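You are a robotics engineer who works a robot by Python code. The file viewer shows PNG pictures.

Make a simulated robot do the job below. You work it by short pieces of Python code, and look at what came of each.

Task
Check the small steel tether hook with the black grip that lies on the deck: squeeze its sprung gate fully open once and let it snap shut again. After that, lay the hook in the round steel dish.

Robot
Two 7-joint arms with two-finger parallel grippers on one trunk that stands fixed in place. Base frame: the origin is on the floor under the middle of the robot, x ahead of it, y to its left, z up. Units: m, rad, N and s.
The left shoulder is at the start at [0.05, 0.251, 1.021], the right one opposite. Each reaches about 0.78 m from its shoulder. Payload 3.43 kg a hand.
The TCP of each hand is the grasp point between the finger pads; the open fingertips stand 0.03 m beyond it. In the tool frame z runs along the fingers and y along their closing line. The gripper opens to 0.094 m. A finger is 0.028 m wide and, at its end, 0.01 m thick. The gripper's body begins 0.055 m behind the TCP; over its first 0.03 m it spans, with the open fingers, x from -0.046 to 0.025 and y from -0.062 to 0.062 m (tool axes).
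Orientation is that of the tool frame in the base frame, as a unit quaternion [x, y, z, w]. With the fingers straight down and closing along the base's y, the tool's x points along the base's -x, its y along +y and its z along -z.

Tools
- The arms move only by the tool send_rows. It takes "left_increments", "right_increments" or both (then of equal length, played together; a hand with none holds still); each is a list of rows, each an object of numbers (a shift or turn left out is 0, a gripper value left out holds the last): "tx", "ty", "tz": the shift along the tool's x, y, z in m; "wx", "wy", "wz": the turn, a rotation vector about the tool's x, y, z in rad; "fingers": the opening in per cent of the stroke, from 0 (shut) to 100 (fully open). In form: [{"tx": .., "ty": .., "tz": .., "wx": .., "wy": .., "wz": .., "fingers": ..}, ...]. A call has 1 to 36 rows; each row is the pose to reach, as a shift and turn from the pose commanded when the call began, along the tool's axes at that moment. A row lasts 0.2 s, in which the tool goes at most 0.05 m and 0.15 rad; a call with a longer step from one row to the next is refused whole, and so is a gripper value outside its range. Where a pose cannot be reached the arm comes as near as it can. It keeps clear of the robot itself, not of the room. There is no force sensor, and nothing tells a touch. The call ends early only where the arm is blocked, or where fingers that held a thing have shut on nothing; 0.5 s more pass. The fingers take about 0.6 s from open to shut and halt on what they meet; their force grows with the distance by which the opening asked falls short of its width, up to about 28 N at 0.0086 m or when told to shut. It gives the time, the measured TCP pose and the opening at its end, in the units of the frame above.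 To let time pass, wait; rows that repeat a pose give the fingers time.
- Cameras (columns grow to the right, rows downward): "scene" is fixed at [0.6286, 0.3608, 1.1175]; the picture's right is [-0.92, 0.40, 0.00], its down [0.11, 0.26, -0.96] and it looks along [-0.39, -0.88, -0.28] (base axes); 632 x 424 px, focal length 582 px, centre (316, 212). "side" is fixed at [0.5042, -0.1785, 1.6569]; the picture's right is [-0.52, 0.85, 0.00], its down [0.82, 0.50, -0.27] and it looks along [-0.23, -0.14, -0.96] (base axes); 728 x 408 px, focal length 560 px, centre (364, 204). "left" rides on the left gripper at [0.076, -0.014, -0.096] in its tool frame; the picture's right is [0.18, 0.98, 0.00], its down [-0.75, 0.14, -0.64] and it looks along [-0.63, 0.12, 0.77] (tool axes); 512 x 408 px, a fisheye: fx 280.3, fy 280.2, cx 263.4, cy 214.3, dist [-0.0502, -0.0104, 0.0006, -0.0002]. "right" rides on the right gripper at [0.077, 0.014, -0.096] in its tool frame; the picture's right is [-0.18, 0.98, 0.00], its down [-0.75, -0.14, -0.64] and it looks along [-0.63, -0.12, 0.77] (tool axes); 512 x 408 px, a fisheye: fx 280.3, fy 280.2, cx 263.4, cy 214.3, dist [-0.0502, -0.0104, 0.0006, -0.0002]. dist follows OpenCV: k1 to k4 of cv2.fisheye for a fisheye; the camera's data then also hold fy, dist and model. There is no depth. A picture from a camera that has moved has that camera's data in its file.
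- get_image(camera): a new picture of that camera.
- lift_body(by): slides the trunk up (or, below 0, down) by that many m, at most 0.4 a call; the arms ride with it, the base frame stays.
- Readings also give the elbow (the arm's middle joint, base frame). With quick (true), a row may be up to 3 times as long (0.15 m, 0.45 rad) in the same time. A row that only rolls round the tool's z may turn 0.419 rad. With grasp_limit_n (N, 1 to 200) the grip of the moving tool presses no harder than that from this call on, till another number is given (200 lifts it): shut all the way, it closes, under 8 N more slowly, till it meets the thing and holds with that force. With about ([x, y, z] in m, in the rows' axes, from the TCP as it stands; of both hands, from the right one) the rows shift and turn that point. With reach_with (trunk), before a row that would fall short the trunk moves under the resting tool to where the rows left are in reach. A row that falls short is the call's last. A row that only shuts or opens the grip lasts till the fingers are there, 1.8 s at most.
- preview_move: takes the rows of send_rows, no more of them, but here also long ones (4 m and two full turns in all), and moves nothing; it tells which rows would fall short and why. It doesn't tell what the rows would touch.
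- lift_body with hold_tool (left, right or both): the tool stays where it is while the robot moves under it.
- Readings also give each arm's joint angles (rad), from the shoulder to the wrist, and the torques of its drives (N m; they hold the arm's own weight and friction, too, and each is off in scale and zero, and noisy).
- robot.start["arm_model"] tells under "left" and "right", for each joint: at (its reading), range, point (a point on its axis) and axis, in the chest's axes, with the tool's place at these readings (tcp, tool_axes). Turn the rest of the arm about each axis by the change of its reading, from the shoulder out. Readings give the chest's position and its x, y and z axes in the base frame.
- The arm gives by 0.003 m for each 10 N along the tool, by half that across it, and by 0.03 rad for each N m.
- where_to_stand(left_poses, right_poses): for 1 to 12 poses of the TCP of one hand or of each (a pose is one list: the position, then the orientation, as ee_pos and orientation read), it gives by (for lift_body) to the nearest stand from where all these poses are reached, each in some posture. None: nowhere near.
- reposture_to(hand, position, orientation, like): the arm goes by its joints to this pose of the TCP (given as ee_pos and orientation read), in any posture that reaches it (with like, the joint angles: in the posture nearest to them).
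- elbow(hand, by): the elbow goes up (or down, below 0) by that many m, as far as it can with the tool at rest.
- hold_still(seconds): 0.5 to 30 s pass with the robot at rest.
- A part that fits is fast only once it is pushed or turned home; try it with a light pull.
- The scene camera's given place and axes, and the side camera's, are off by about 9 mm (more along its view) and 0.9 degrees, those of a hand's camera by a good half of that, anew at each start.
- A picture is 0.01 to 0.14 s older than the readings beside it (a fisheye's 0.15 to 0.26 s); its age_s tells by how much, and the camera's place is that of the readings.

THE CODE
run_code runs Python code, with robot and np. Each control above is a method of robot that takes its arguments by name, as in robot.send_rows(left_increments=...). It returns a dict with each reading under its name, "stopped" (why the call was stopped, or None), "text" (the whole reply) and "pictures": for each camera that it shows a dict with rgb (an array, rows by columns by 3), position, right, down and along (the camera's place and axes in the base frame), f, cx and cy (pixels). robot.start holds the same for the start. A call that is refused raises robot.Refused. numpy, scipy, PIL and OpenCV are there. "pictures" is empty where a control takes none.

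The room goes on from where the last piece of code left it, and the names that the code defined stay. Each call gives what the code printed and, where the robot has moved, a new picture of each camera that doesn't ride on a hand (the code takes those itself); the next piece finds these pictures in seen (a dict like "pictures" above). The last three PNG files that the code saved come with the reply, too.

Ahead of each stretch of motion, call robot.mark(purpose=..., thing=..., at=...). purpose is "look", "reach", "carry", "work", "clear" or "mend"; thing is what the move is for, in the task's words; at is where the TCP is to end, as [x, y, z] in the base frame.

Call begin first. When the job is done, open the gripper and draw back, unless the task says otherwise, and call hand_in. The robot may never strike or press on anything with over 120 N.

Request:
begin()

```text
The code runs in /workdir/runs/start0.
time: 0.0
left_ee_pos: [0.399, -0.0542, 1.0834]
left_orientation: [0.0, 1.0, 0.0, 0.0]
left_gripper_width: 0.094
left_joint angles: [2.007, -0.138, -1.255, 1.038, -1.299, 1.991, -1.838]
left_joint torques: [10.07, 3.98, 3.65, -0.64, 0.05, 0.02, -0.08]
left_elbow: [0.3121, 0.1905, 1.1521]
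right_ee_pos: [0.2879, -0.3323, 1.0291]
right_orientation: [0.0, 1.0, 0.0, -0.001]
right_gripper_width: 0.0941
right_joint angles: [-0.03, 2.03, 0.567, 2.126, -0.895, 1.726, -2.389]
right_joint torques: [3.82, 6.44, 5.16, -1.75, 0.1, -0.06, 0.03]
right_elbow: [0.0706, -0.515, 1.1649]
trunk travel left (down, up): [-0.237, 0.195]
chest position: [-0.0001, -0.0005, 1.0212]
chest axes: [[1.0, 0.0, 0.0], [0.0, 1.0, 0.0], [0.0, 0.0, 1.0]]
at 0 s; pictures: scene, side
```

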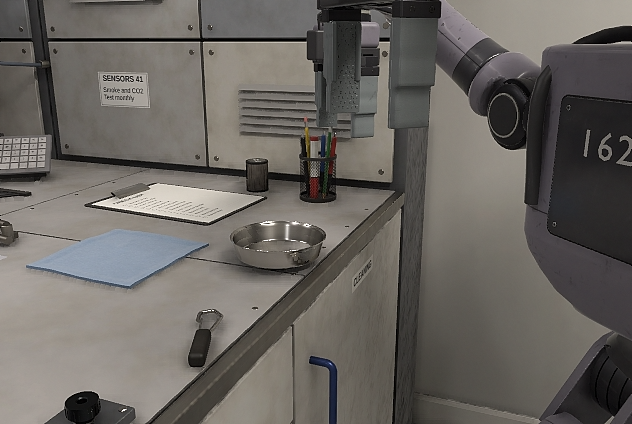

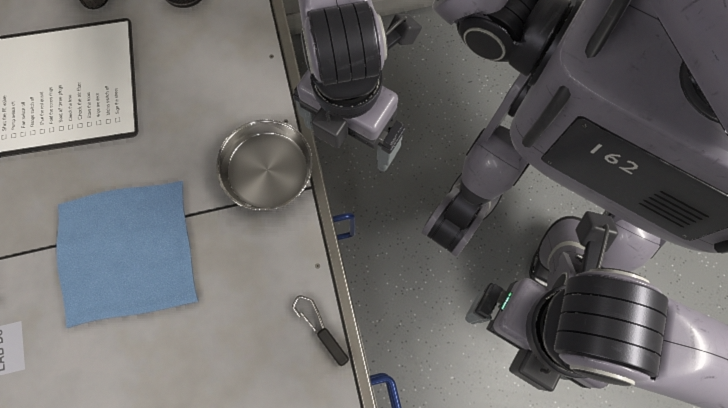

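```python
from PIL import Image
import cv2
print(robot.start.keys())
P=robot.start['pictures']
for k,v in P.items(): print(k,{a:b for a,b in v.items() if a!='rgb'})
def crop(p,box,s,name):
    im=Image.fromarray(np.asarray(p['rgb']).astype(np.uint8)).crop(box)
    im=im.resize((im.width*s,im.height*s),Image.BICUBIC); im.save(name)
crop(P['side'],(270,275,370,385),9,'a.png')
crop(P['scene'],(165,290,255,380),10,'b.png')
l=robot.get_image(camera='left'); r=robot.get_image(camera='right')
print(l['text'])
Image.fromarray(np.hstack([l['pictures']['left']['rgb'],r['pictures']['right']['rgb']])).resize((2048,816),Image.BICUBIC).save('c.png')
print(robot.start['arm_model'])
```

```text
dict_keys(['stopped', 'text', 'time', 'left_ee_pos', 'left_orientation', 'left_gripper_width', 'left_joint angles', 'left_joint torques', 'left_elbow', 'right_ee_pos', 'right_orientation', 'right_gripper_width', 'right_joint angles', 'right_joint torques', 'right_elbow', 'trunk travel left (down, up)', 'chest position', 'chest axes', 'pictures', 'arm_model'])
scene {'position': array([0.6286, 0.3608, 1.1175]), 'right': array([-0.9157,  0.4018,  0.    ]), 'down': array([ 0.1132,  0.258 , -0.9595]), 'along': array([-0.3855, -0.8786, -0.2817]), 'f': 582.5, 'cx': 316.0, 'cy': 212.0, 'age_s': 0.096}
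right {'position': array([ 0.2103, -0.3182,  1.124 ]), 'right': array([0.1871, 0.9823, 0.0011]), 'down': array([ 0.7528, -0.1441,  0.6422]), 'along': array([ 0.6311, -0.1192, -0.7666]), 'f': 280.3, 'cx': 263.4, 'cy': 214.3, 'fy': 280.2, 'dist': array([-0.0502, -0.0104,  0.0006, -0.0002]), 'model': 'fisheye', 'age_s': 0.183}
left {'position': array([ 0.3234, -0.0678,  1.179 ]), 'right': array([-1.836e-01,  9.830e-01,  6.000e-04]), 'down': array([0.7541, 0.1404, 0.6416]), 'along': array([ 0.6306,  0.1183, -0.7671]), 'f': 280.3, 'cx': 263.4, 'cy': 214.3, 'fy': 280.2, 'dist': array([-0.0502, -0.0104,  0.0006, -0.0002]), 'model': 'fisheye', 'age_s': 0.233}
side {'position': array([ 0.5042, -0.1785,  1.6569]), 'right': array([-0.5215,  0.8532,  0.    ]), 'down': array([ 0.8212,  0.5019, -0.2714]), 'along': array([-0.2315, -0.1415, -0.9625]), 'f': 560.5, 'cx': 364.0, 'cy': 204.0, 'age_s': 0.043}
taken
{'left': {'at': [2.00713, -0.13718, -1.25489, 1.03795, -1.29835, 1.99107, -1.83853], 'range': [[-1.15192, 2.96706], [-0.40143, 2.56563], [-2.56563, 2.56563], [0.03491, 2.51327], [-2.86234, 2.86234], [-2.00713, 2.00713], [-3.00197, 3.00197]], 'point': [[0.05, 0.1867, 0.0], [0.05, 0.2511, 0.0], [0.1302, 0.2389, 0.0374], [0.3122, 0.1916, 0.1291], [0.3524, 0.1177, 0.1716], [0.3997, -0.0548, 0.2515], [0.3997, -0.0548, 0.1965]], 'axis': [[0.0, -1.0, 0.0], [-0.4226, 0.0, 0.9063], [-0.8978, 0.1368, -0.4187], [0.3632, -0.3078, -0.8794], [-0.2415, 0.8805, -0.4079], [0.9644, 0.2644, -0.0002], [0.0002, -0.0001, 1.0]], 'slides': [False, False, False, False, False, False, False], 'tcp': [0.3997, -0.0548, 0.0615], 'tool_axes': [[-1.0, 0.0001, 0.0002], [0.0001, 1.0, 0.0001], [-0.0002, 0.0001, -1.0]]}, 'right': {'at': [-0.0288, 2.03034, 0.56653, 2.12546, -0.89605, 1.72561, -2.38901], 'range': [[-1.15192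, 2.96706], [-0.40143, 2.56563], [-2.56563, 2.56563], [0.03491, 2.51327], [-2.86234, 2.86234], [-2.00713, 2.00713], [-3.00197, 3.00197]], 'point': [[0.05, -0.1867, 0.0], [0.05, -0.2511, 0.0], [0.0511, -0.3312, 0.0396], [0.071, -0.5131, 0.1411], [0.1467, -0.4637, 0.1677], [0.2881, -0.3316, 0.1979], [0.2882, -0.3316, 0.1429]], 'axis': [[0.0, -1.0, 0.0], [-0.9996, 0.0, 0.0288], [0.0128, -0.8962, 0.4434], [-0.5147, 0.3743, 0.7714], [0.722, 0.6744, 0.1545], [-0.6826, 0.7308, -0.0002], [0.0004, 0.0, -1.0]], 'slides': [False, False, False, False, False, False, False], 'tcp': [0.2882, -0.3316, 0.0079], 'tool_axes': [[-1.0, 0.0014, -0.0004], [0.0014, 1.0, 0.0], [0.0004, 0.0, -1.0]]}}
at 0 s; pictures: a.png, b.png
```

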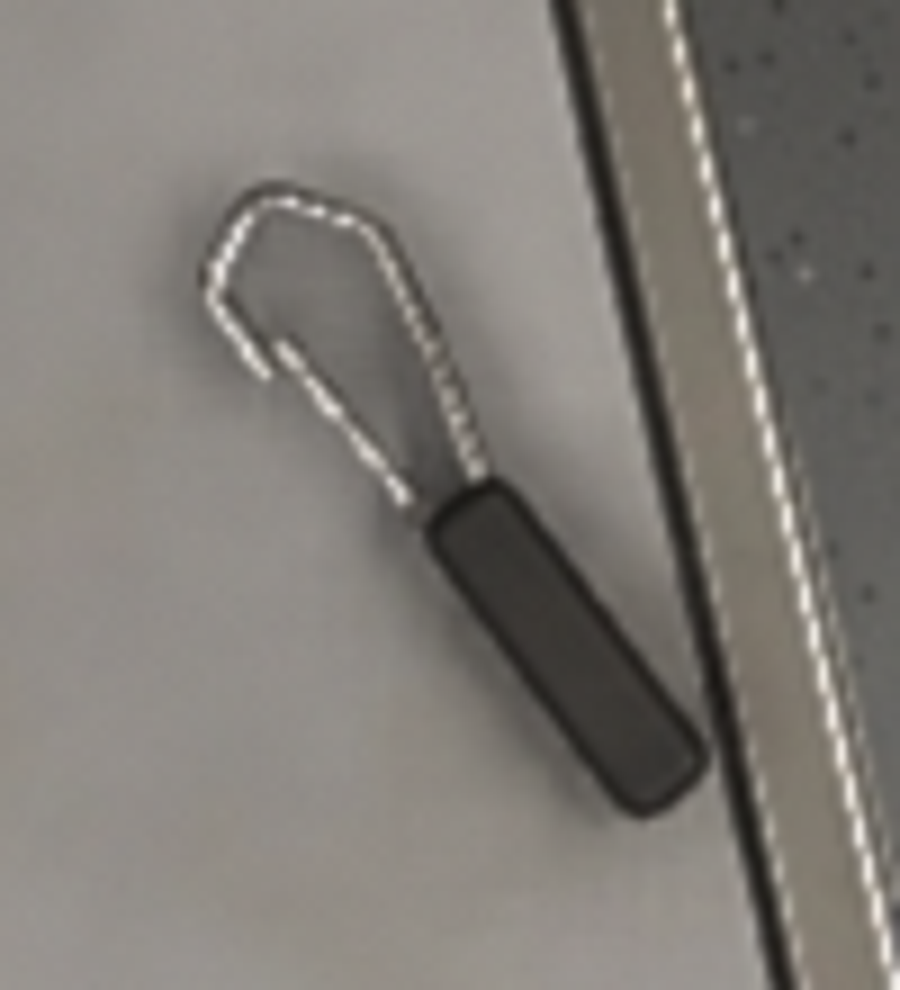

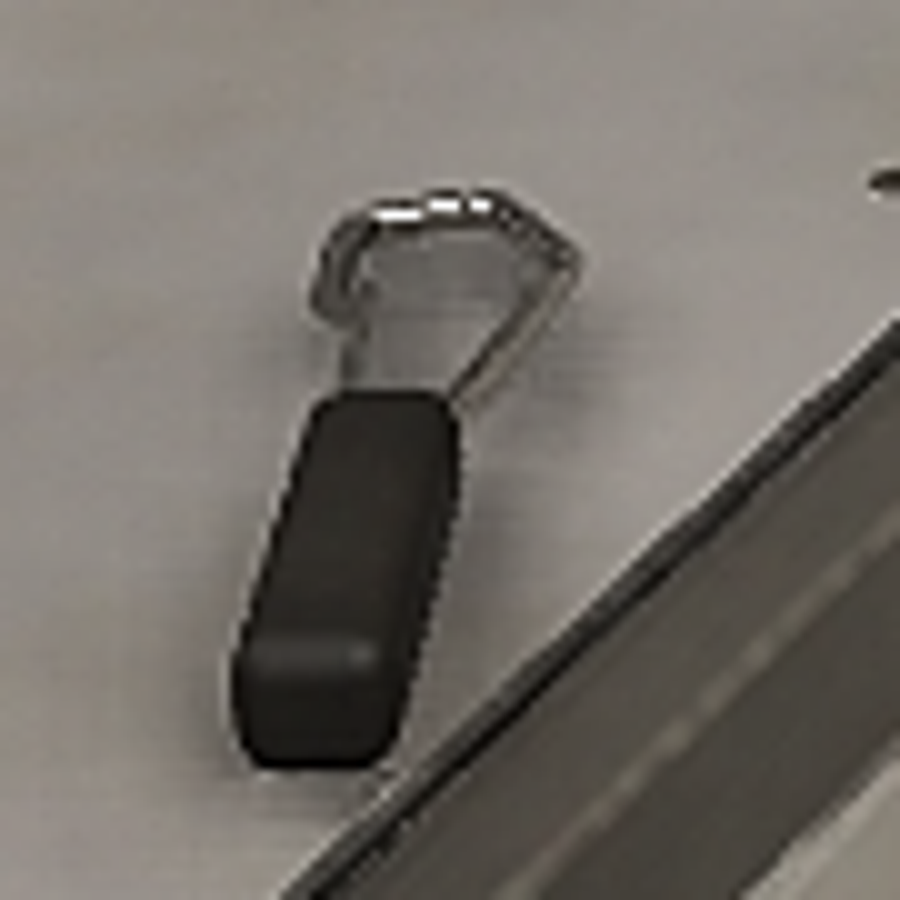

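View /workdir/runs/start0/c.png

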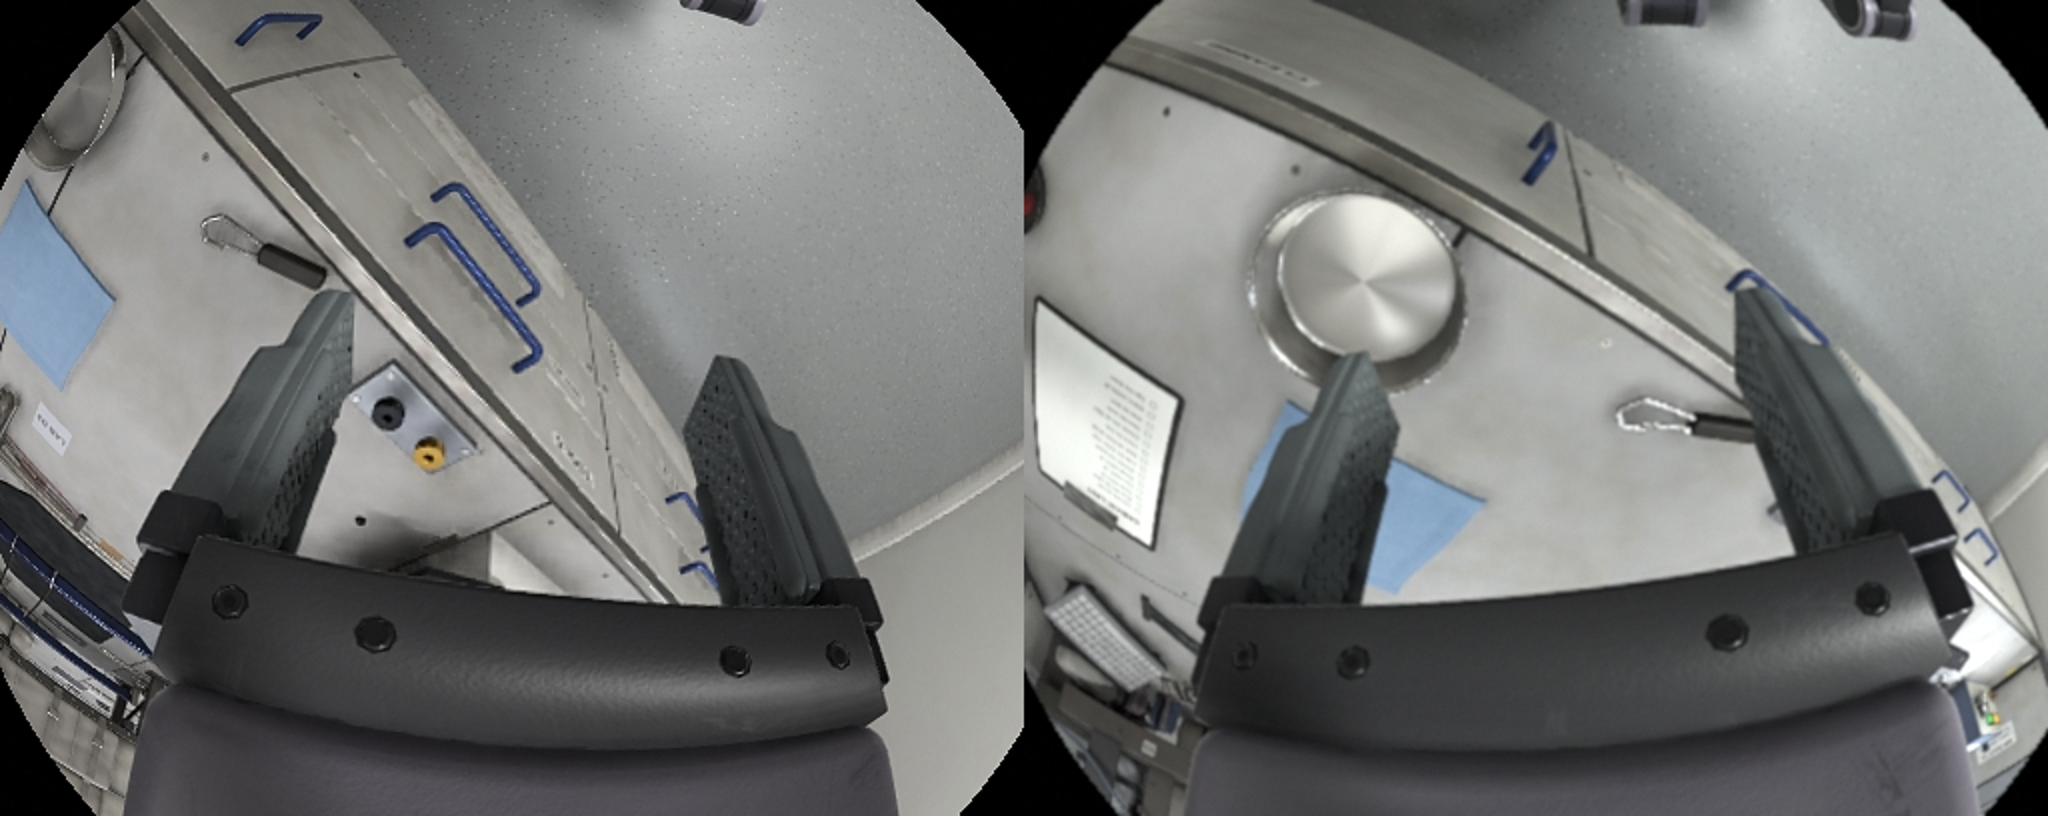

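```python
from scipy.spatial.transform import Rotation as Rot
from scipy.optimize import least_squares
def ray(p,uv):
    u,v=uv
    if p.get('model')=='fisheye':
        K=np.array([[p['f'],0,p['cx']],[0,p['fy'],p['cy']],[0,0,1]])
        x,y=cv2.fisheye.undistortPoints(np.array([[[u,v]]],float),K,np.array(p['dist'],float)).ravel()
    else:
        x,y=(u-p['cx'])/p['f'],(v-p['cy'])/p['f']
    d=x*np.array(p['right'])+y*np.array(p['down'])+np.array(p['along'])
    return np.array(p['position']),d/np.linalg.norm(d)
def proj(p,X):
    d=np.array(X)-p['position']; x,y,z=d@p['right'],d@p['down'],d@p['along']
    if p.get('model')=='fisheye':
        r=np.hypot(x,y); th=np.arctan2(r,z); k=p['dist']
        td=th*(1+k[0]*th**2+k[1]*th**4+k[2]*th**6+k[3]*th**8)
        return np.array([p['cx']+p['f']*td*x/r,p['cy']+p['fy']*td*y/r])
    return np.array([p['cx']+p['f']*x/z,p['cy']+p['f']*y/z])
def tri(obs):
    A=np.zeros((3,3));b=np.zeros(3)
    for p,uv in obs:
        o,d=ray(p,uv);M=np.eye(3)-np.outer(d,d);A+=M;b+=M@o
    X=np.linalg.solve(A,b)
    return X,[np.round(proj(p,X)-uv,1) for p,uv in obs]
def onz(p,uv,z):
    o,d=ray(p,uv);return o+d*(z-o[2])/d[2]
L0=l['pictures']['left'];R0=r['pictures']['right'];S0=P['side'];C0=P['scene']
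crop(L0,(85,60,185,160),9,'a.png')
crop(R0,(280,155,380,235),9,'b.png')
crop(S0,(200,40,340,280),4,'c.png')
```

```text
at 0 s; pictures: a.png, b.png, c.png
```

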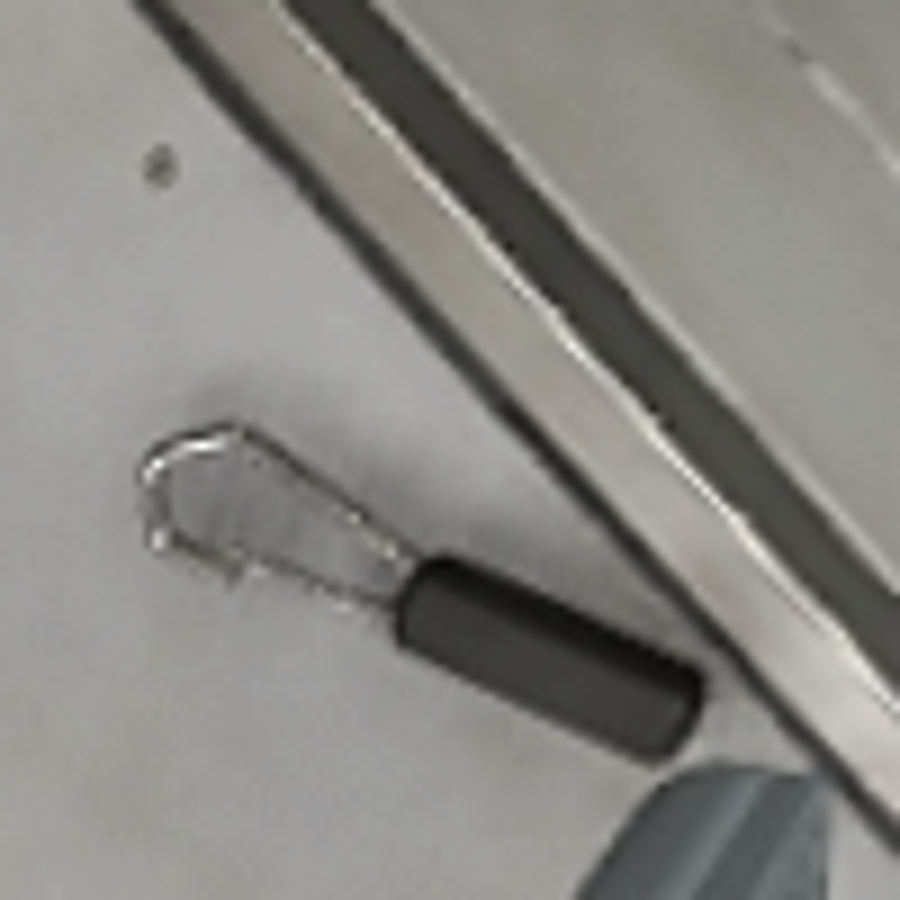

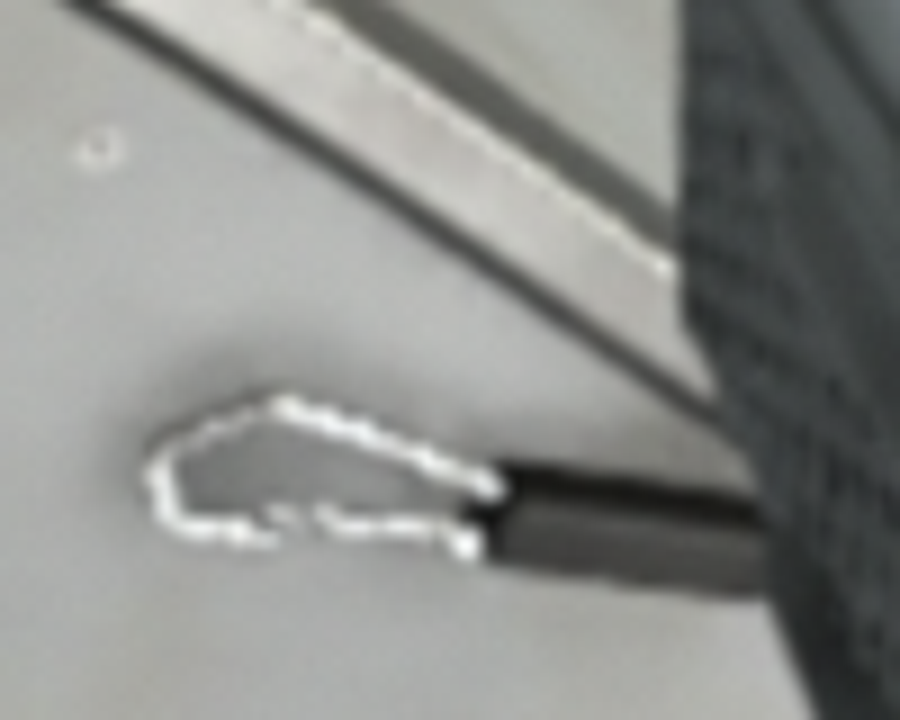

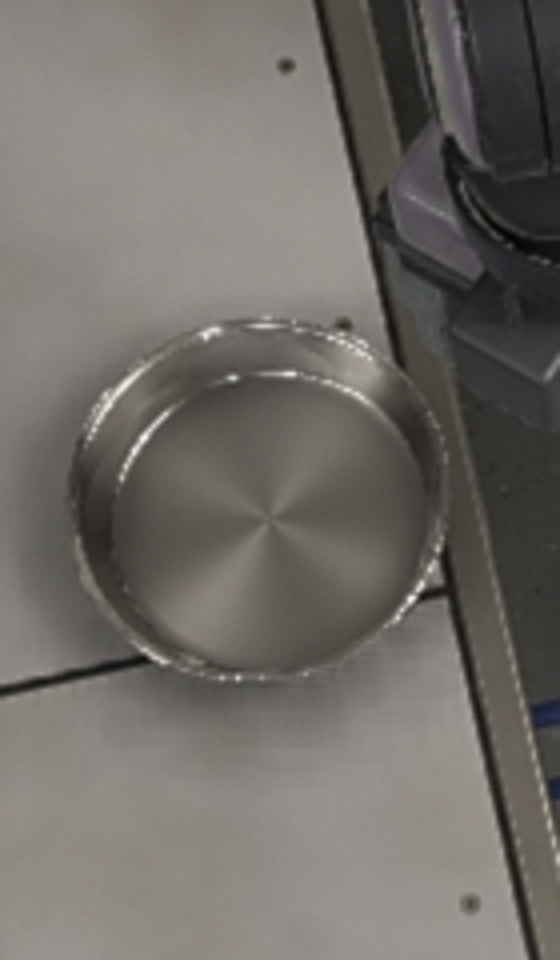

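```python
np.set_printoptions(precision=4,suppress=True)
s=lambda x,y:np.array([270+x/9,275+y/9])
c=lambda x,y:np.array([165+x/10,290+y/10])
lf=lambda x,y:np.array([85+x/9,60+y/9])
rf=lambda x,y:np.array([280+x/9,155+y/9])
pts={
'screw':[(S0,(200+470/4,40+904/4)),(C0,c(895,181)),(L0,lf(160,166)),(R0,rf(99,149))],
'screw2':[(S0,(200+286/4,40+66/4)),(R0,((1166-1024)/2,111/2))],
'screw3':[(S0,(200+344/4,40+325/4)),(R0,((1295-1024)/2,170/2))],
'dishc':[(S0,(200+269/4,40+519/4)),(R0,((1365-1024)/2,285/2))],
'clothA':[(S0,(198.5,302.5)),(C0,(209.5,244)),(L0,(58,149.5)),(R0,((1487-1024)/2,501/2))],
'clothB':[(S0,(67,327)),(C0,(131,287.5)),(L0,(32,195)),(R0,((1397-1024)/2,595/2))],
'clothC':[(S0,(182,181)),(C0,(209.5,244)),(L0,(13.5,90)),(R0,((1289-1024)/2,401/2))],
'spinebend':[(S0,s(368,228)),(C0,c(568,260)),(L0,lf(235,435)),(R0,rf(280,402))],
'apex':[(S0,s(268,196)),(L0,lf(150,470)),(R0,rf(157,465))],
'nosebend':[(S0,s(212,288)),(L0,lf(160,540)),(R0,rf(172,523))],
'nosetip':[(S0,s(270,378)),(C0,c(328,310)),(L0,lf(238,578)),(R0,rf(275,540))],
'gatehinge':[(S0,s(408,503)),(L0,lf(385,610)),(R0,rf(468,542))],
}
pts['clothA'][1]=(C0,(131,287.5)); pts['clothB'][1]=(C0,(26,266))
for k,o in pts.items():
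    print(k,*tri([(p,np.array(u)) for p,u in o]))
crop(C0,(0,190,360,400),4,'a.png')
```

```text
screw [ 0.421  -0.3154  0.7781] [array([-0. ,  2.3]), array([-0.3,  0.5]), array([-2.8, -0.5]), array([ 1.5, -1.6])]
screw2 [ 0.1526 -0.582   0.7861] [array([0.2, 1.2]), array([-1. , -0.3])]
screw3 [ 0.2419 -0.491   0.7915] [array([0.4, 0.7]), array([-0.8,  0.1])]
dishc [ 0.3316 -0.4654  0.8034] [array([0.6, 0.6]), array([-0.9,  0.2])]
clothA [ 0.5632 -0.4413  0.7808] [array([0.6, 1.3]), array([-0.3,  1.3]), array([-2.7,  0.5]), array([ 1.3, -1.3])]
clothB [ 0.7006 -0.5888  0.7802] [array([0.9, 3.5]), array([0.9, 2.1]), array([-3.5,  1.3]), array([ 1.1, -1.8])]
clothC [ 0.4189 -0.5778  0.7808] [array([1.4, 3.1]), array([-1.3,  1.3]), array([-3.2,  0. ]), array([ 0.8, -1.8])]
spinebend [ 0.4711 -0.2929  0.7872] [array([0.8, 2.3]), array([-0.6,  0.4]), array([-2.4, -0.8]), array([ 0.6, -0.9])]
apex [ 0.4776 -0.3123  0.7889] [array([-1.1,  2.7]), array([-2.7, -0.8]), array([ 2.3, -2.1])]
nosebend [ 0.4943 -0.3122  0.7852] [array([-0.6,  2.1]), array([-2.2, -0.3]), array([ 1.5, -1.7])]
nosetip [ 0.5011 -0.2947  0.7859] [array([0.1, 2. ]), array([-0.7,  0.1]), array([-2.5, -0.5]), array([ 1.4, -1.7])]
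gatehinge [ 0.5063 -0.2617  0.7878] [array([1. , 2.6]), array([-2.7,  0.1]), array([ 0.5, -1.7])]
at 0 s; pictures: a.png
```

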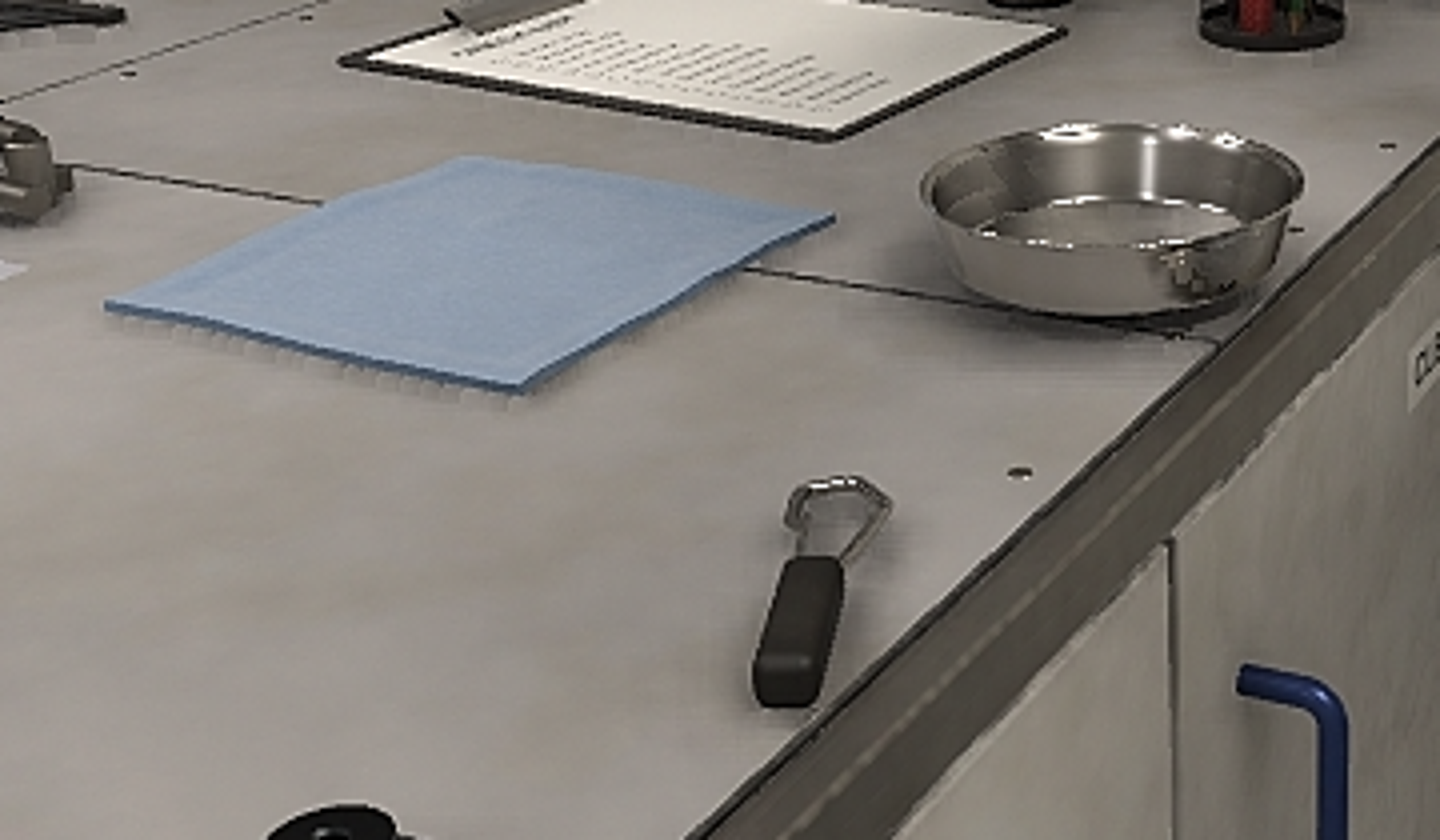

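```python
crop(C0,(295,0,455,150),6,'a.png')
crop(R0,(80,130,480,320),3,'b.png')
crop(S0,(350,100,430,190),9,'c.png')
```

```text
at 0 s; pictures: a.png, b.png, c.png
```

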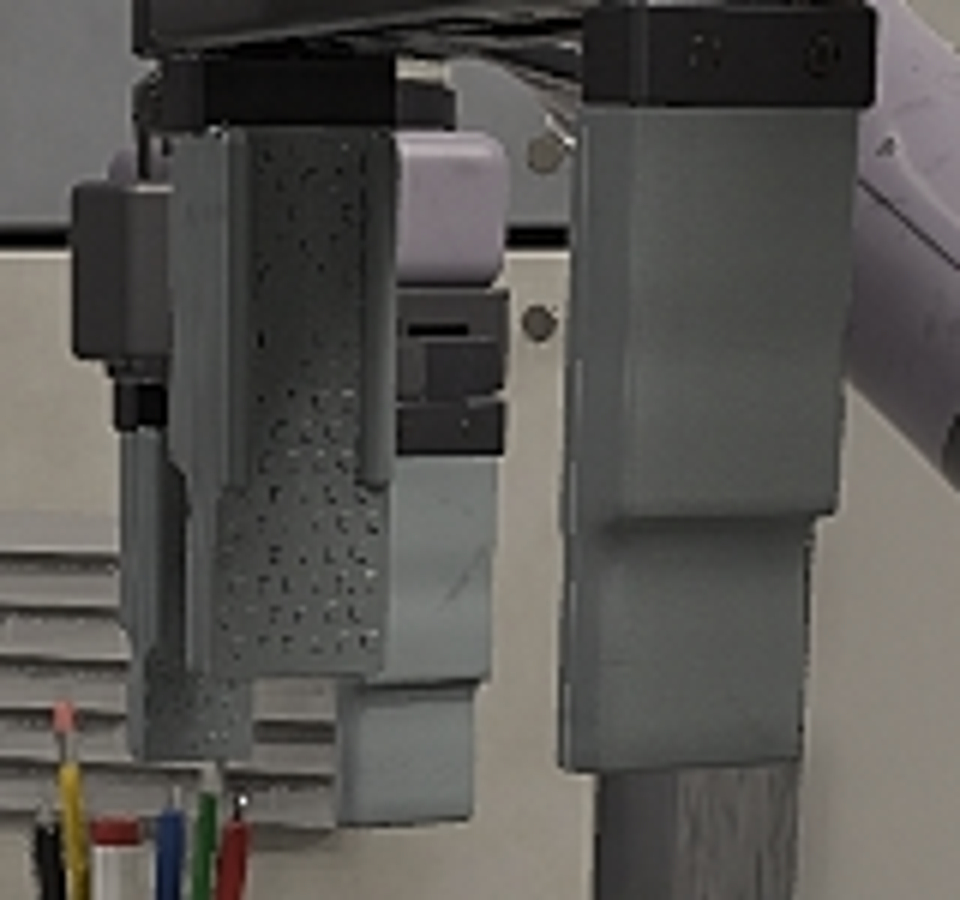

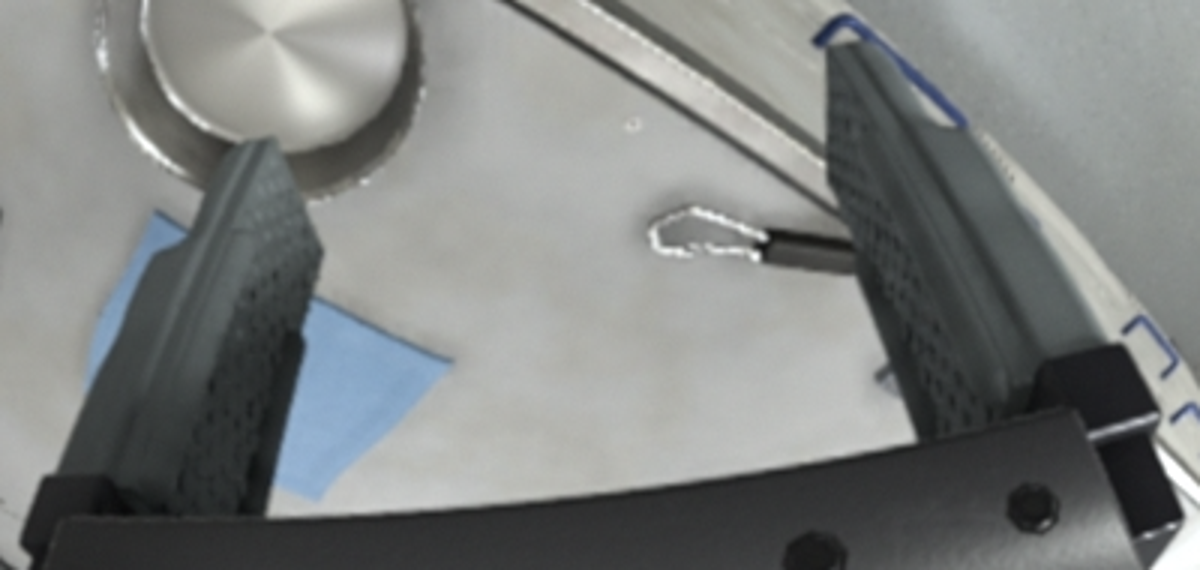

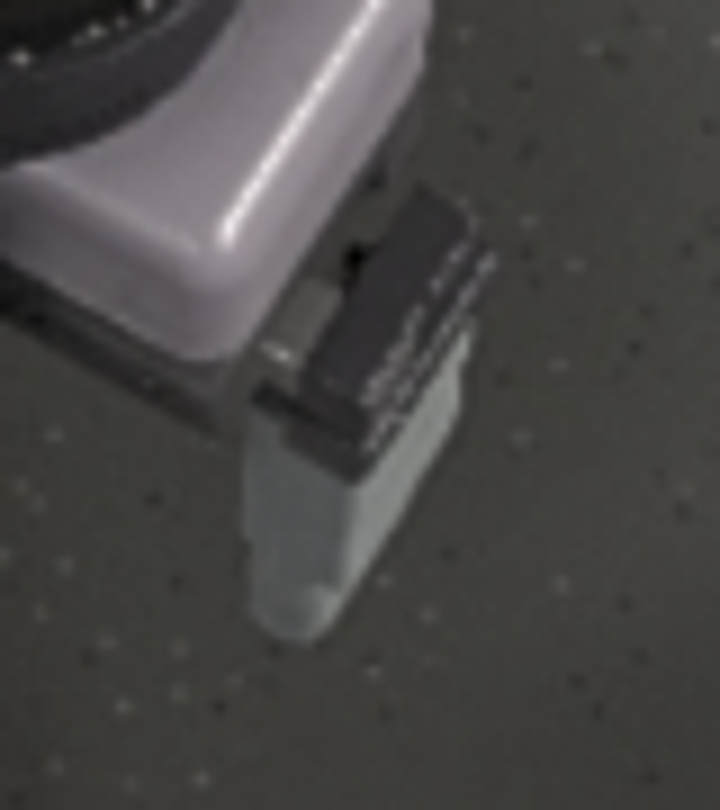

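```python
from scipy.spatial.transform import Slerp
def ori(yaw,tilt):
    d=np.array([np.cos(np.radians(yaw)),np.sin(np.radians(yaw)),0]);up=np.array([0,0,1.]);t=np.radians(tilt)
    x=np.cos(t)*d+np.sin(t)*up; z=np.sin(t)*d-np.cos(t)*up
    return Rot.from_matrix(np.c_[x,np.cross(z,x),z])
cmd=[np.array(robot.start['right_ee_pos']),Rot.from_quat(robot.start['right_orientation'])]
def mkrows(poses):
    p0,r0=cmd;rows=[]
    for p,r_,f in poses:
        t=r0.inv().apply(p-p0);w=(r0.inv()*r_).as_rotvec()
        row=dict(tx=t[0],ty=t[1],tz=t[2],wx=w[0],wy=w[1],wz=w[2])
        if f is not None: row['fingers']=f
        rows.append({k:float(v) for k,v in row.items()})
    return rows
def steps(poses):
    pp=[(cmd[0],cmd[1],None)]+poses
    return max(np.linalg.norm(a[0]-b[0]) for a,b in zip(pp,pp[1:])),max((a[1].inv()*b[1]).magnitude() for a,b in zip(pp,pp[1:]))
def ease(t,a=0.2):
    v=1/(1-a)
    return v*t*t/(2*a) if t<a else (1-v*(1-t)**2/(2*a) if t>1-a else v*(t-a/2))
def line(p1,r1,n,f0=None,f1=None,start=None):
    p0,r0=start or cmd; w=(r0.inv()*r1).as_rotvec();out=[]
    for i in range(1,n+1):
        e=ease(i/n); out.append((p0+(p1-p0)*e,r0*Rot.from_rotvec(w*e),None if f1 is None else f0+(f1-f0)*e))
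    return out
zw=0.787
H={k:onz(S0,s(*v),zw) for k,v in dict(hinge=(408,503),gtip=(280,343),ntip=(270,378),nb=(212,288),apex=(268,196),sb=(368,228),s0=(480,475)).items()}
off=np.array([0.5011,-0.2947,zw])-H['ntip'];print(off)
for k in H:H[k]+=off;print(k,H[k])
d=H['s0']-H['sb'];yaw=np.degrees(np.arctan2(d[1],d[0]));print(yaw)
d/=np.linalg.norm(d);vv=np.array([d[1],-d[0],0])
corner=H['s0']-d*0.018+vv*0.009;corner[2]=0.780
Rq=ori(yaw,45);tcp=corner-Rq.apply([-0.014,0,0.03]);print(corner,tcp,Rq.as_quat())
pre=tcp+np.array([0,0,0.055])-d*0.01
ps=line(pre,Rq,20,100,50);print(steps(ps))
print(robot.preview_move(right_increments=mkrows(ps+[(tcp,Rq,50)]))['text'])
```

```text
[0.0024 0.0016 0.    ]
hinge [ 0.5063 -0.2635  0.787 ]
gtip [ 0.4953 -0.2965  0.787 ]
ntip [ 0.5011 -0.2947  0.787 ]
nb [ 0.4936 -0.3114  0.787 ]
apex [ 0.4756 -0.3118  0.787 ]
sb [ 0.4713 -0.2942  0.787 ]
s0 [ 0.4961 -0.2557  0.787 ]
57.227191063750716
[ 0.4939 -0.2757  0.78  ] [ 0.4878 -0.2852  0.8111] [ 0.811   0.4424  0.3359 -0.1833]
(np.float64(0.01604251413716898), 0.1390334737376896)
every row is in reach
at 0 s; pictures: scene, side
```

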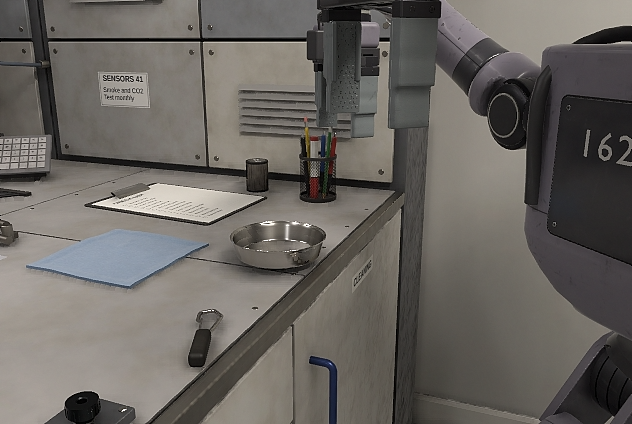

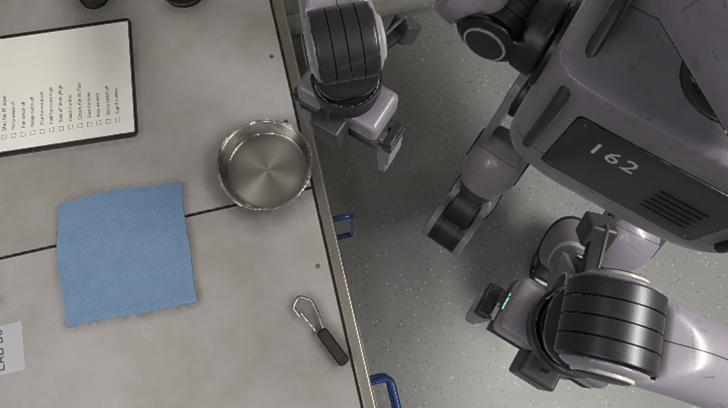

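```python
def go(poses,**kw):
    res=robot.send_rows(right_increments=mkrows(poses),**kw)
    cmd[0],cmd[1]=poses[-1][0].copy(),poses[-1][1]
    print(res['stopped'],res['time'],res['right_ee_pos'],res['right_orientation'],res['right_gripper_width'],'elbow',res['right_elbow'],res['right_joint angles'],res['right_joint torques'],res['chest position'])
    print('err',np.array(res['right_ee_pos'])-cmd[0],(Rot.from_quat(res['right_orientation'])*cmd[1].inv()).as_rotvec())
    return res
def snap(name='a.png',box=(0,0,512,408),sc=2):
    p=robot.get_image(camera='right')['pictures']['right'];crop(p,box,sc,name);return p
robot.mark(purpose='reach',thing="tether hook's sprung gate",at=[float(x) for x in pre])
m1=go(ps)
R1=snap()
```

```text
None 4.4 [0.4817, -0.2922, 0.8682] [0.811, 0.441, 0.339, -0.182] 0.0468 elbow [0.1693, -0.5021, 1.1285] [-0.714, 2.112, 0.367, 1.824, -0.433, 0.518, -1.143] [7.44, 4.86, 6.55, -0.76, 0.31, -0.66, 0.08] [-0.0001, -0.0006, 1.0212]
err [-0.0007  0.0014  0.0021] [ 0.0016 -0.0056 -0.0043]
at 4 s; pictures: scene, side, a.png
```

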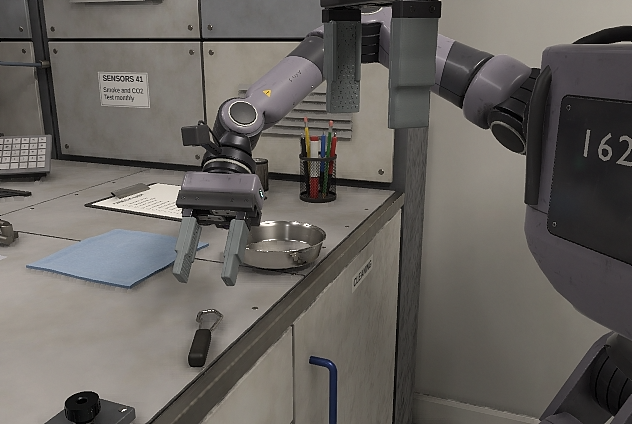

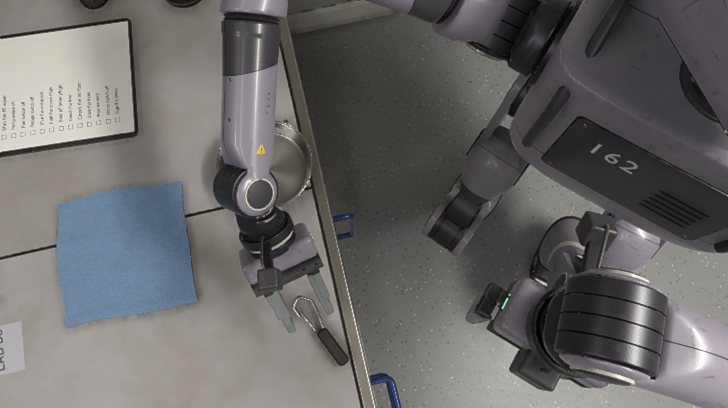

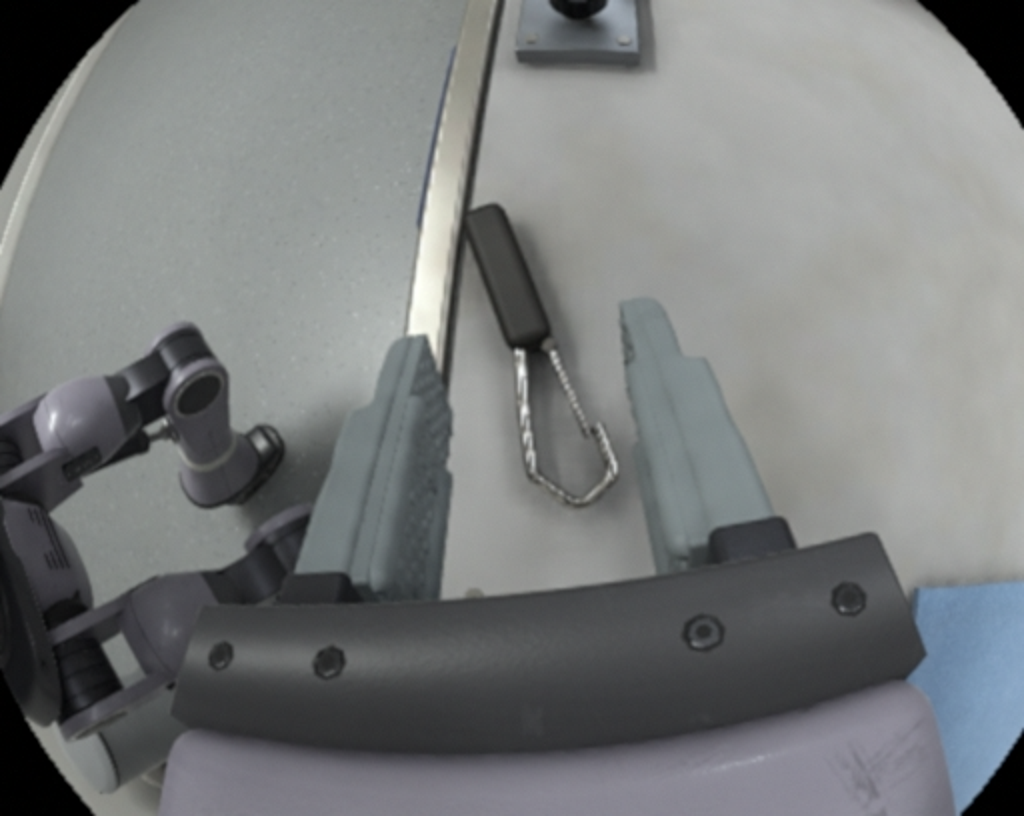

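```python
from PIL import ImageDraw
def avg(cam,n=6):
    ps_=[robot.get_image(camera=cam)['pictures'][cam] for _ in range(n)]
    p=dict(ps_[-1]);p['rgb']=np.mean([q['rgb'] for q in ps_],0).round().astype(np.uint8);return p
R1=avg('right');C1=avg('scene');S1=avg('side');L1=avg('left')
def pose(m): return np.array(m['right_ee_pos']),Rot.from_quat(m['right_orientation']),m['right_gripper_width']
def fc(m):
    p,r_,w=pose(m);return [p+r_.apply([sx*0.014,sy*w/2,0.03]) for sy in(-1,1) for sx in(1,-1)]
def show(p,box,sc,name,X=(),uv=()):
    im=Image.fromarray(p['rgb']).crop(box);im=im.resize((im.width*sc,im.height*sc),Image.BICUBIC);dr=ImageDraw.Draw(im)
    for q in [proj(p,x) for x in X]+list(uv):
        u,v=(np.array(q)-box[:2])*sc;dr.ellipse([u-3,v-3,u+3,v+3],outline=(255,0,0))
    im.save(name)
show(R1,(190,130,350,270),7,'a.png',fc(m1)+list(H.values()))
show(C1,(155,240,275,375),8,'b.png',fc(m1)+list(H.values()))
show(S1,(260,270,370,380),9,'c.png',fc(m1)+list(H.values()))
```

```text
at 4 s; pictures: a.png, b.png, c.png
```

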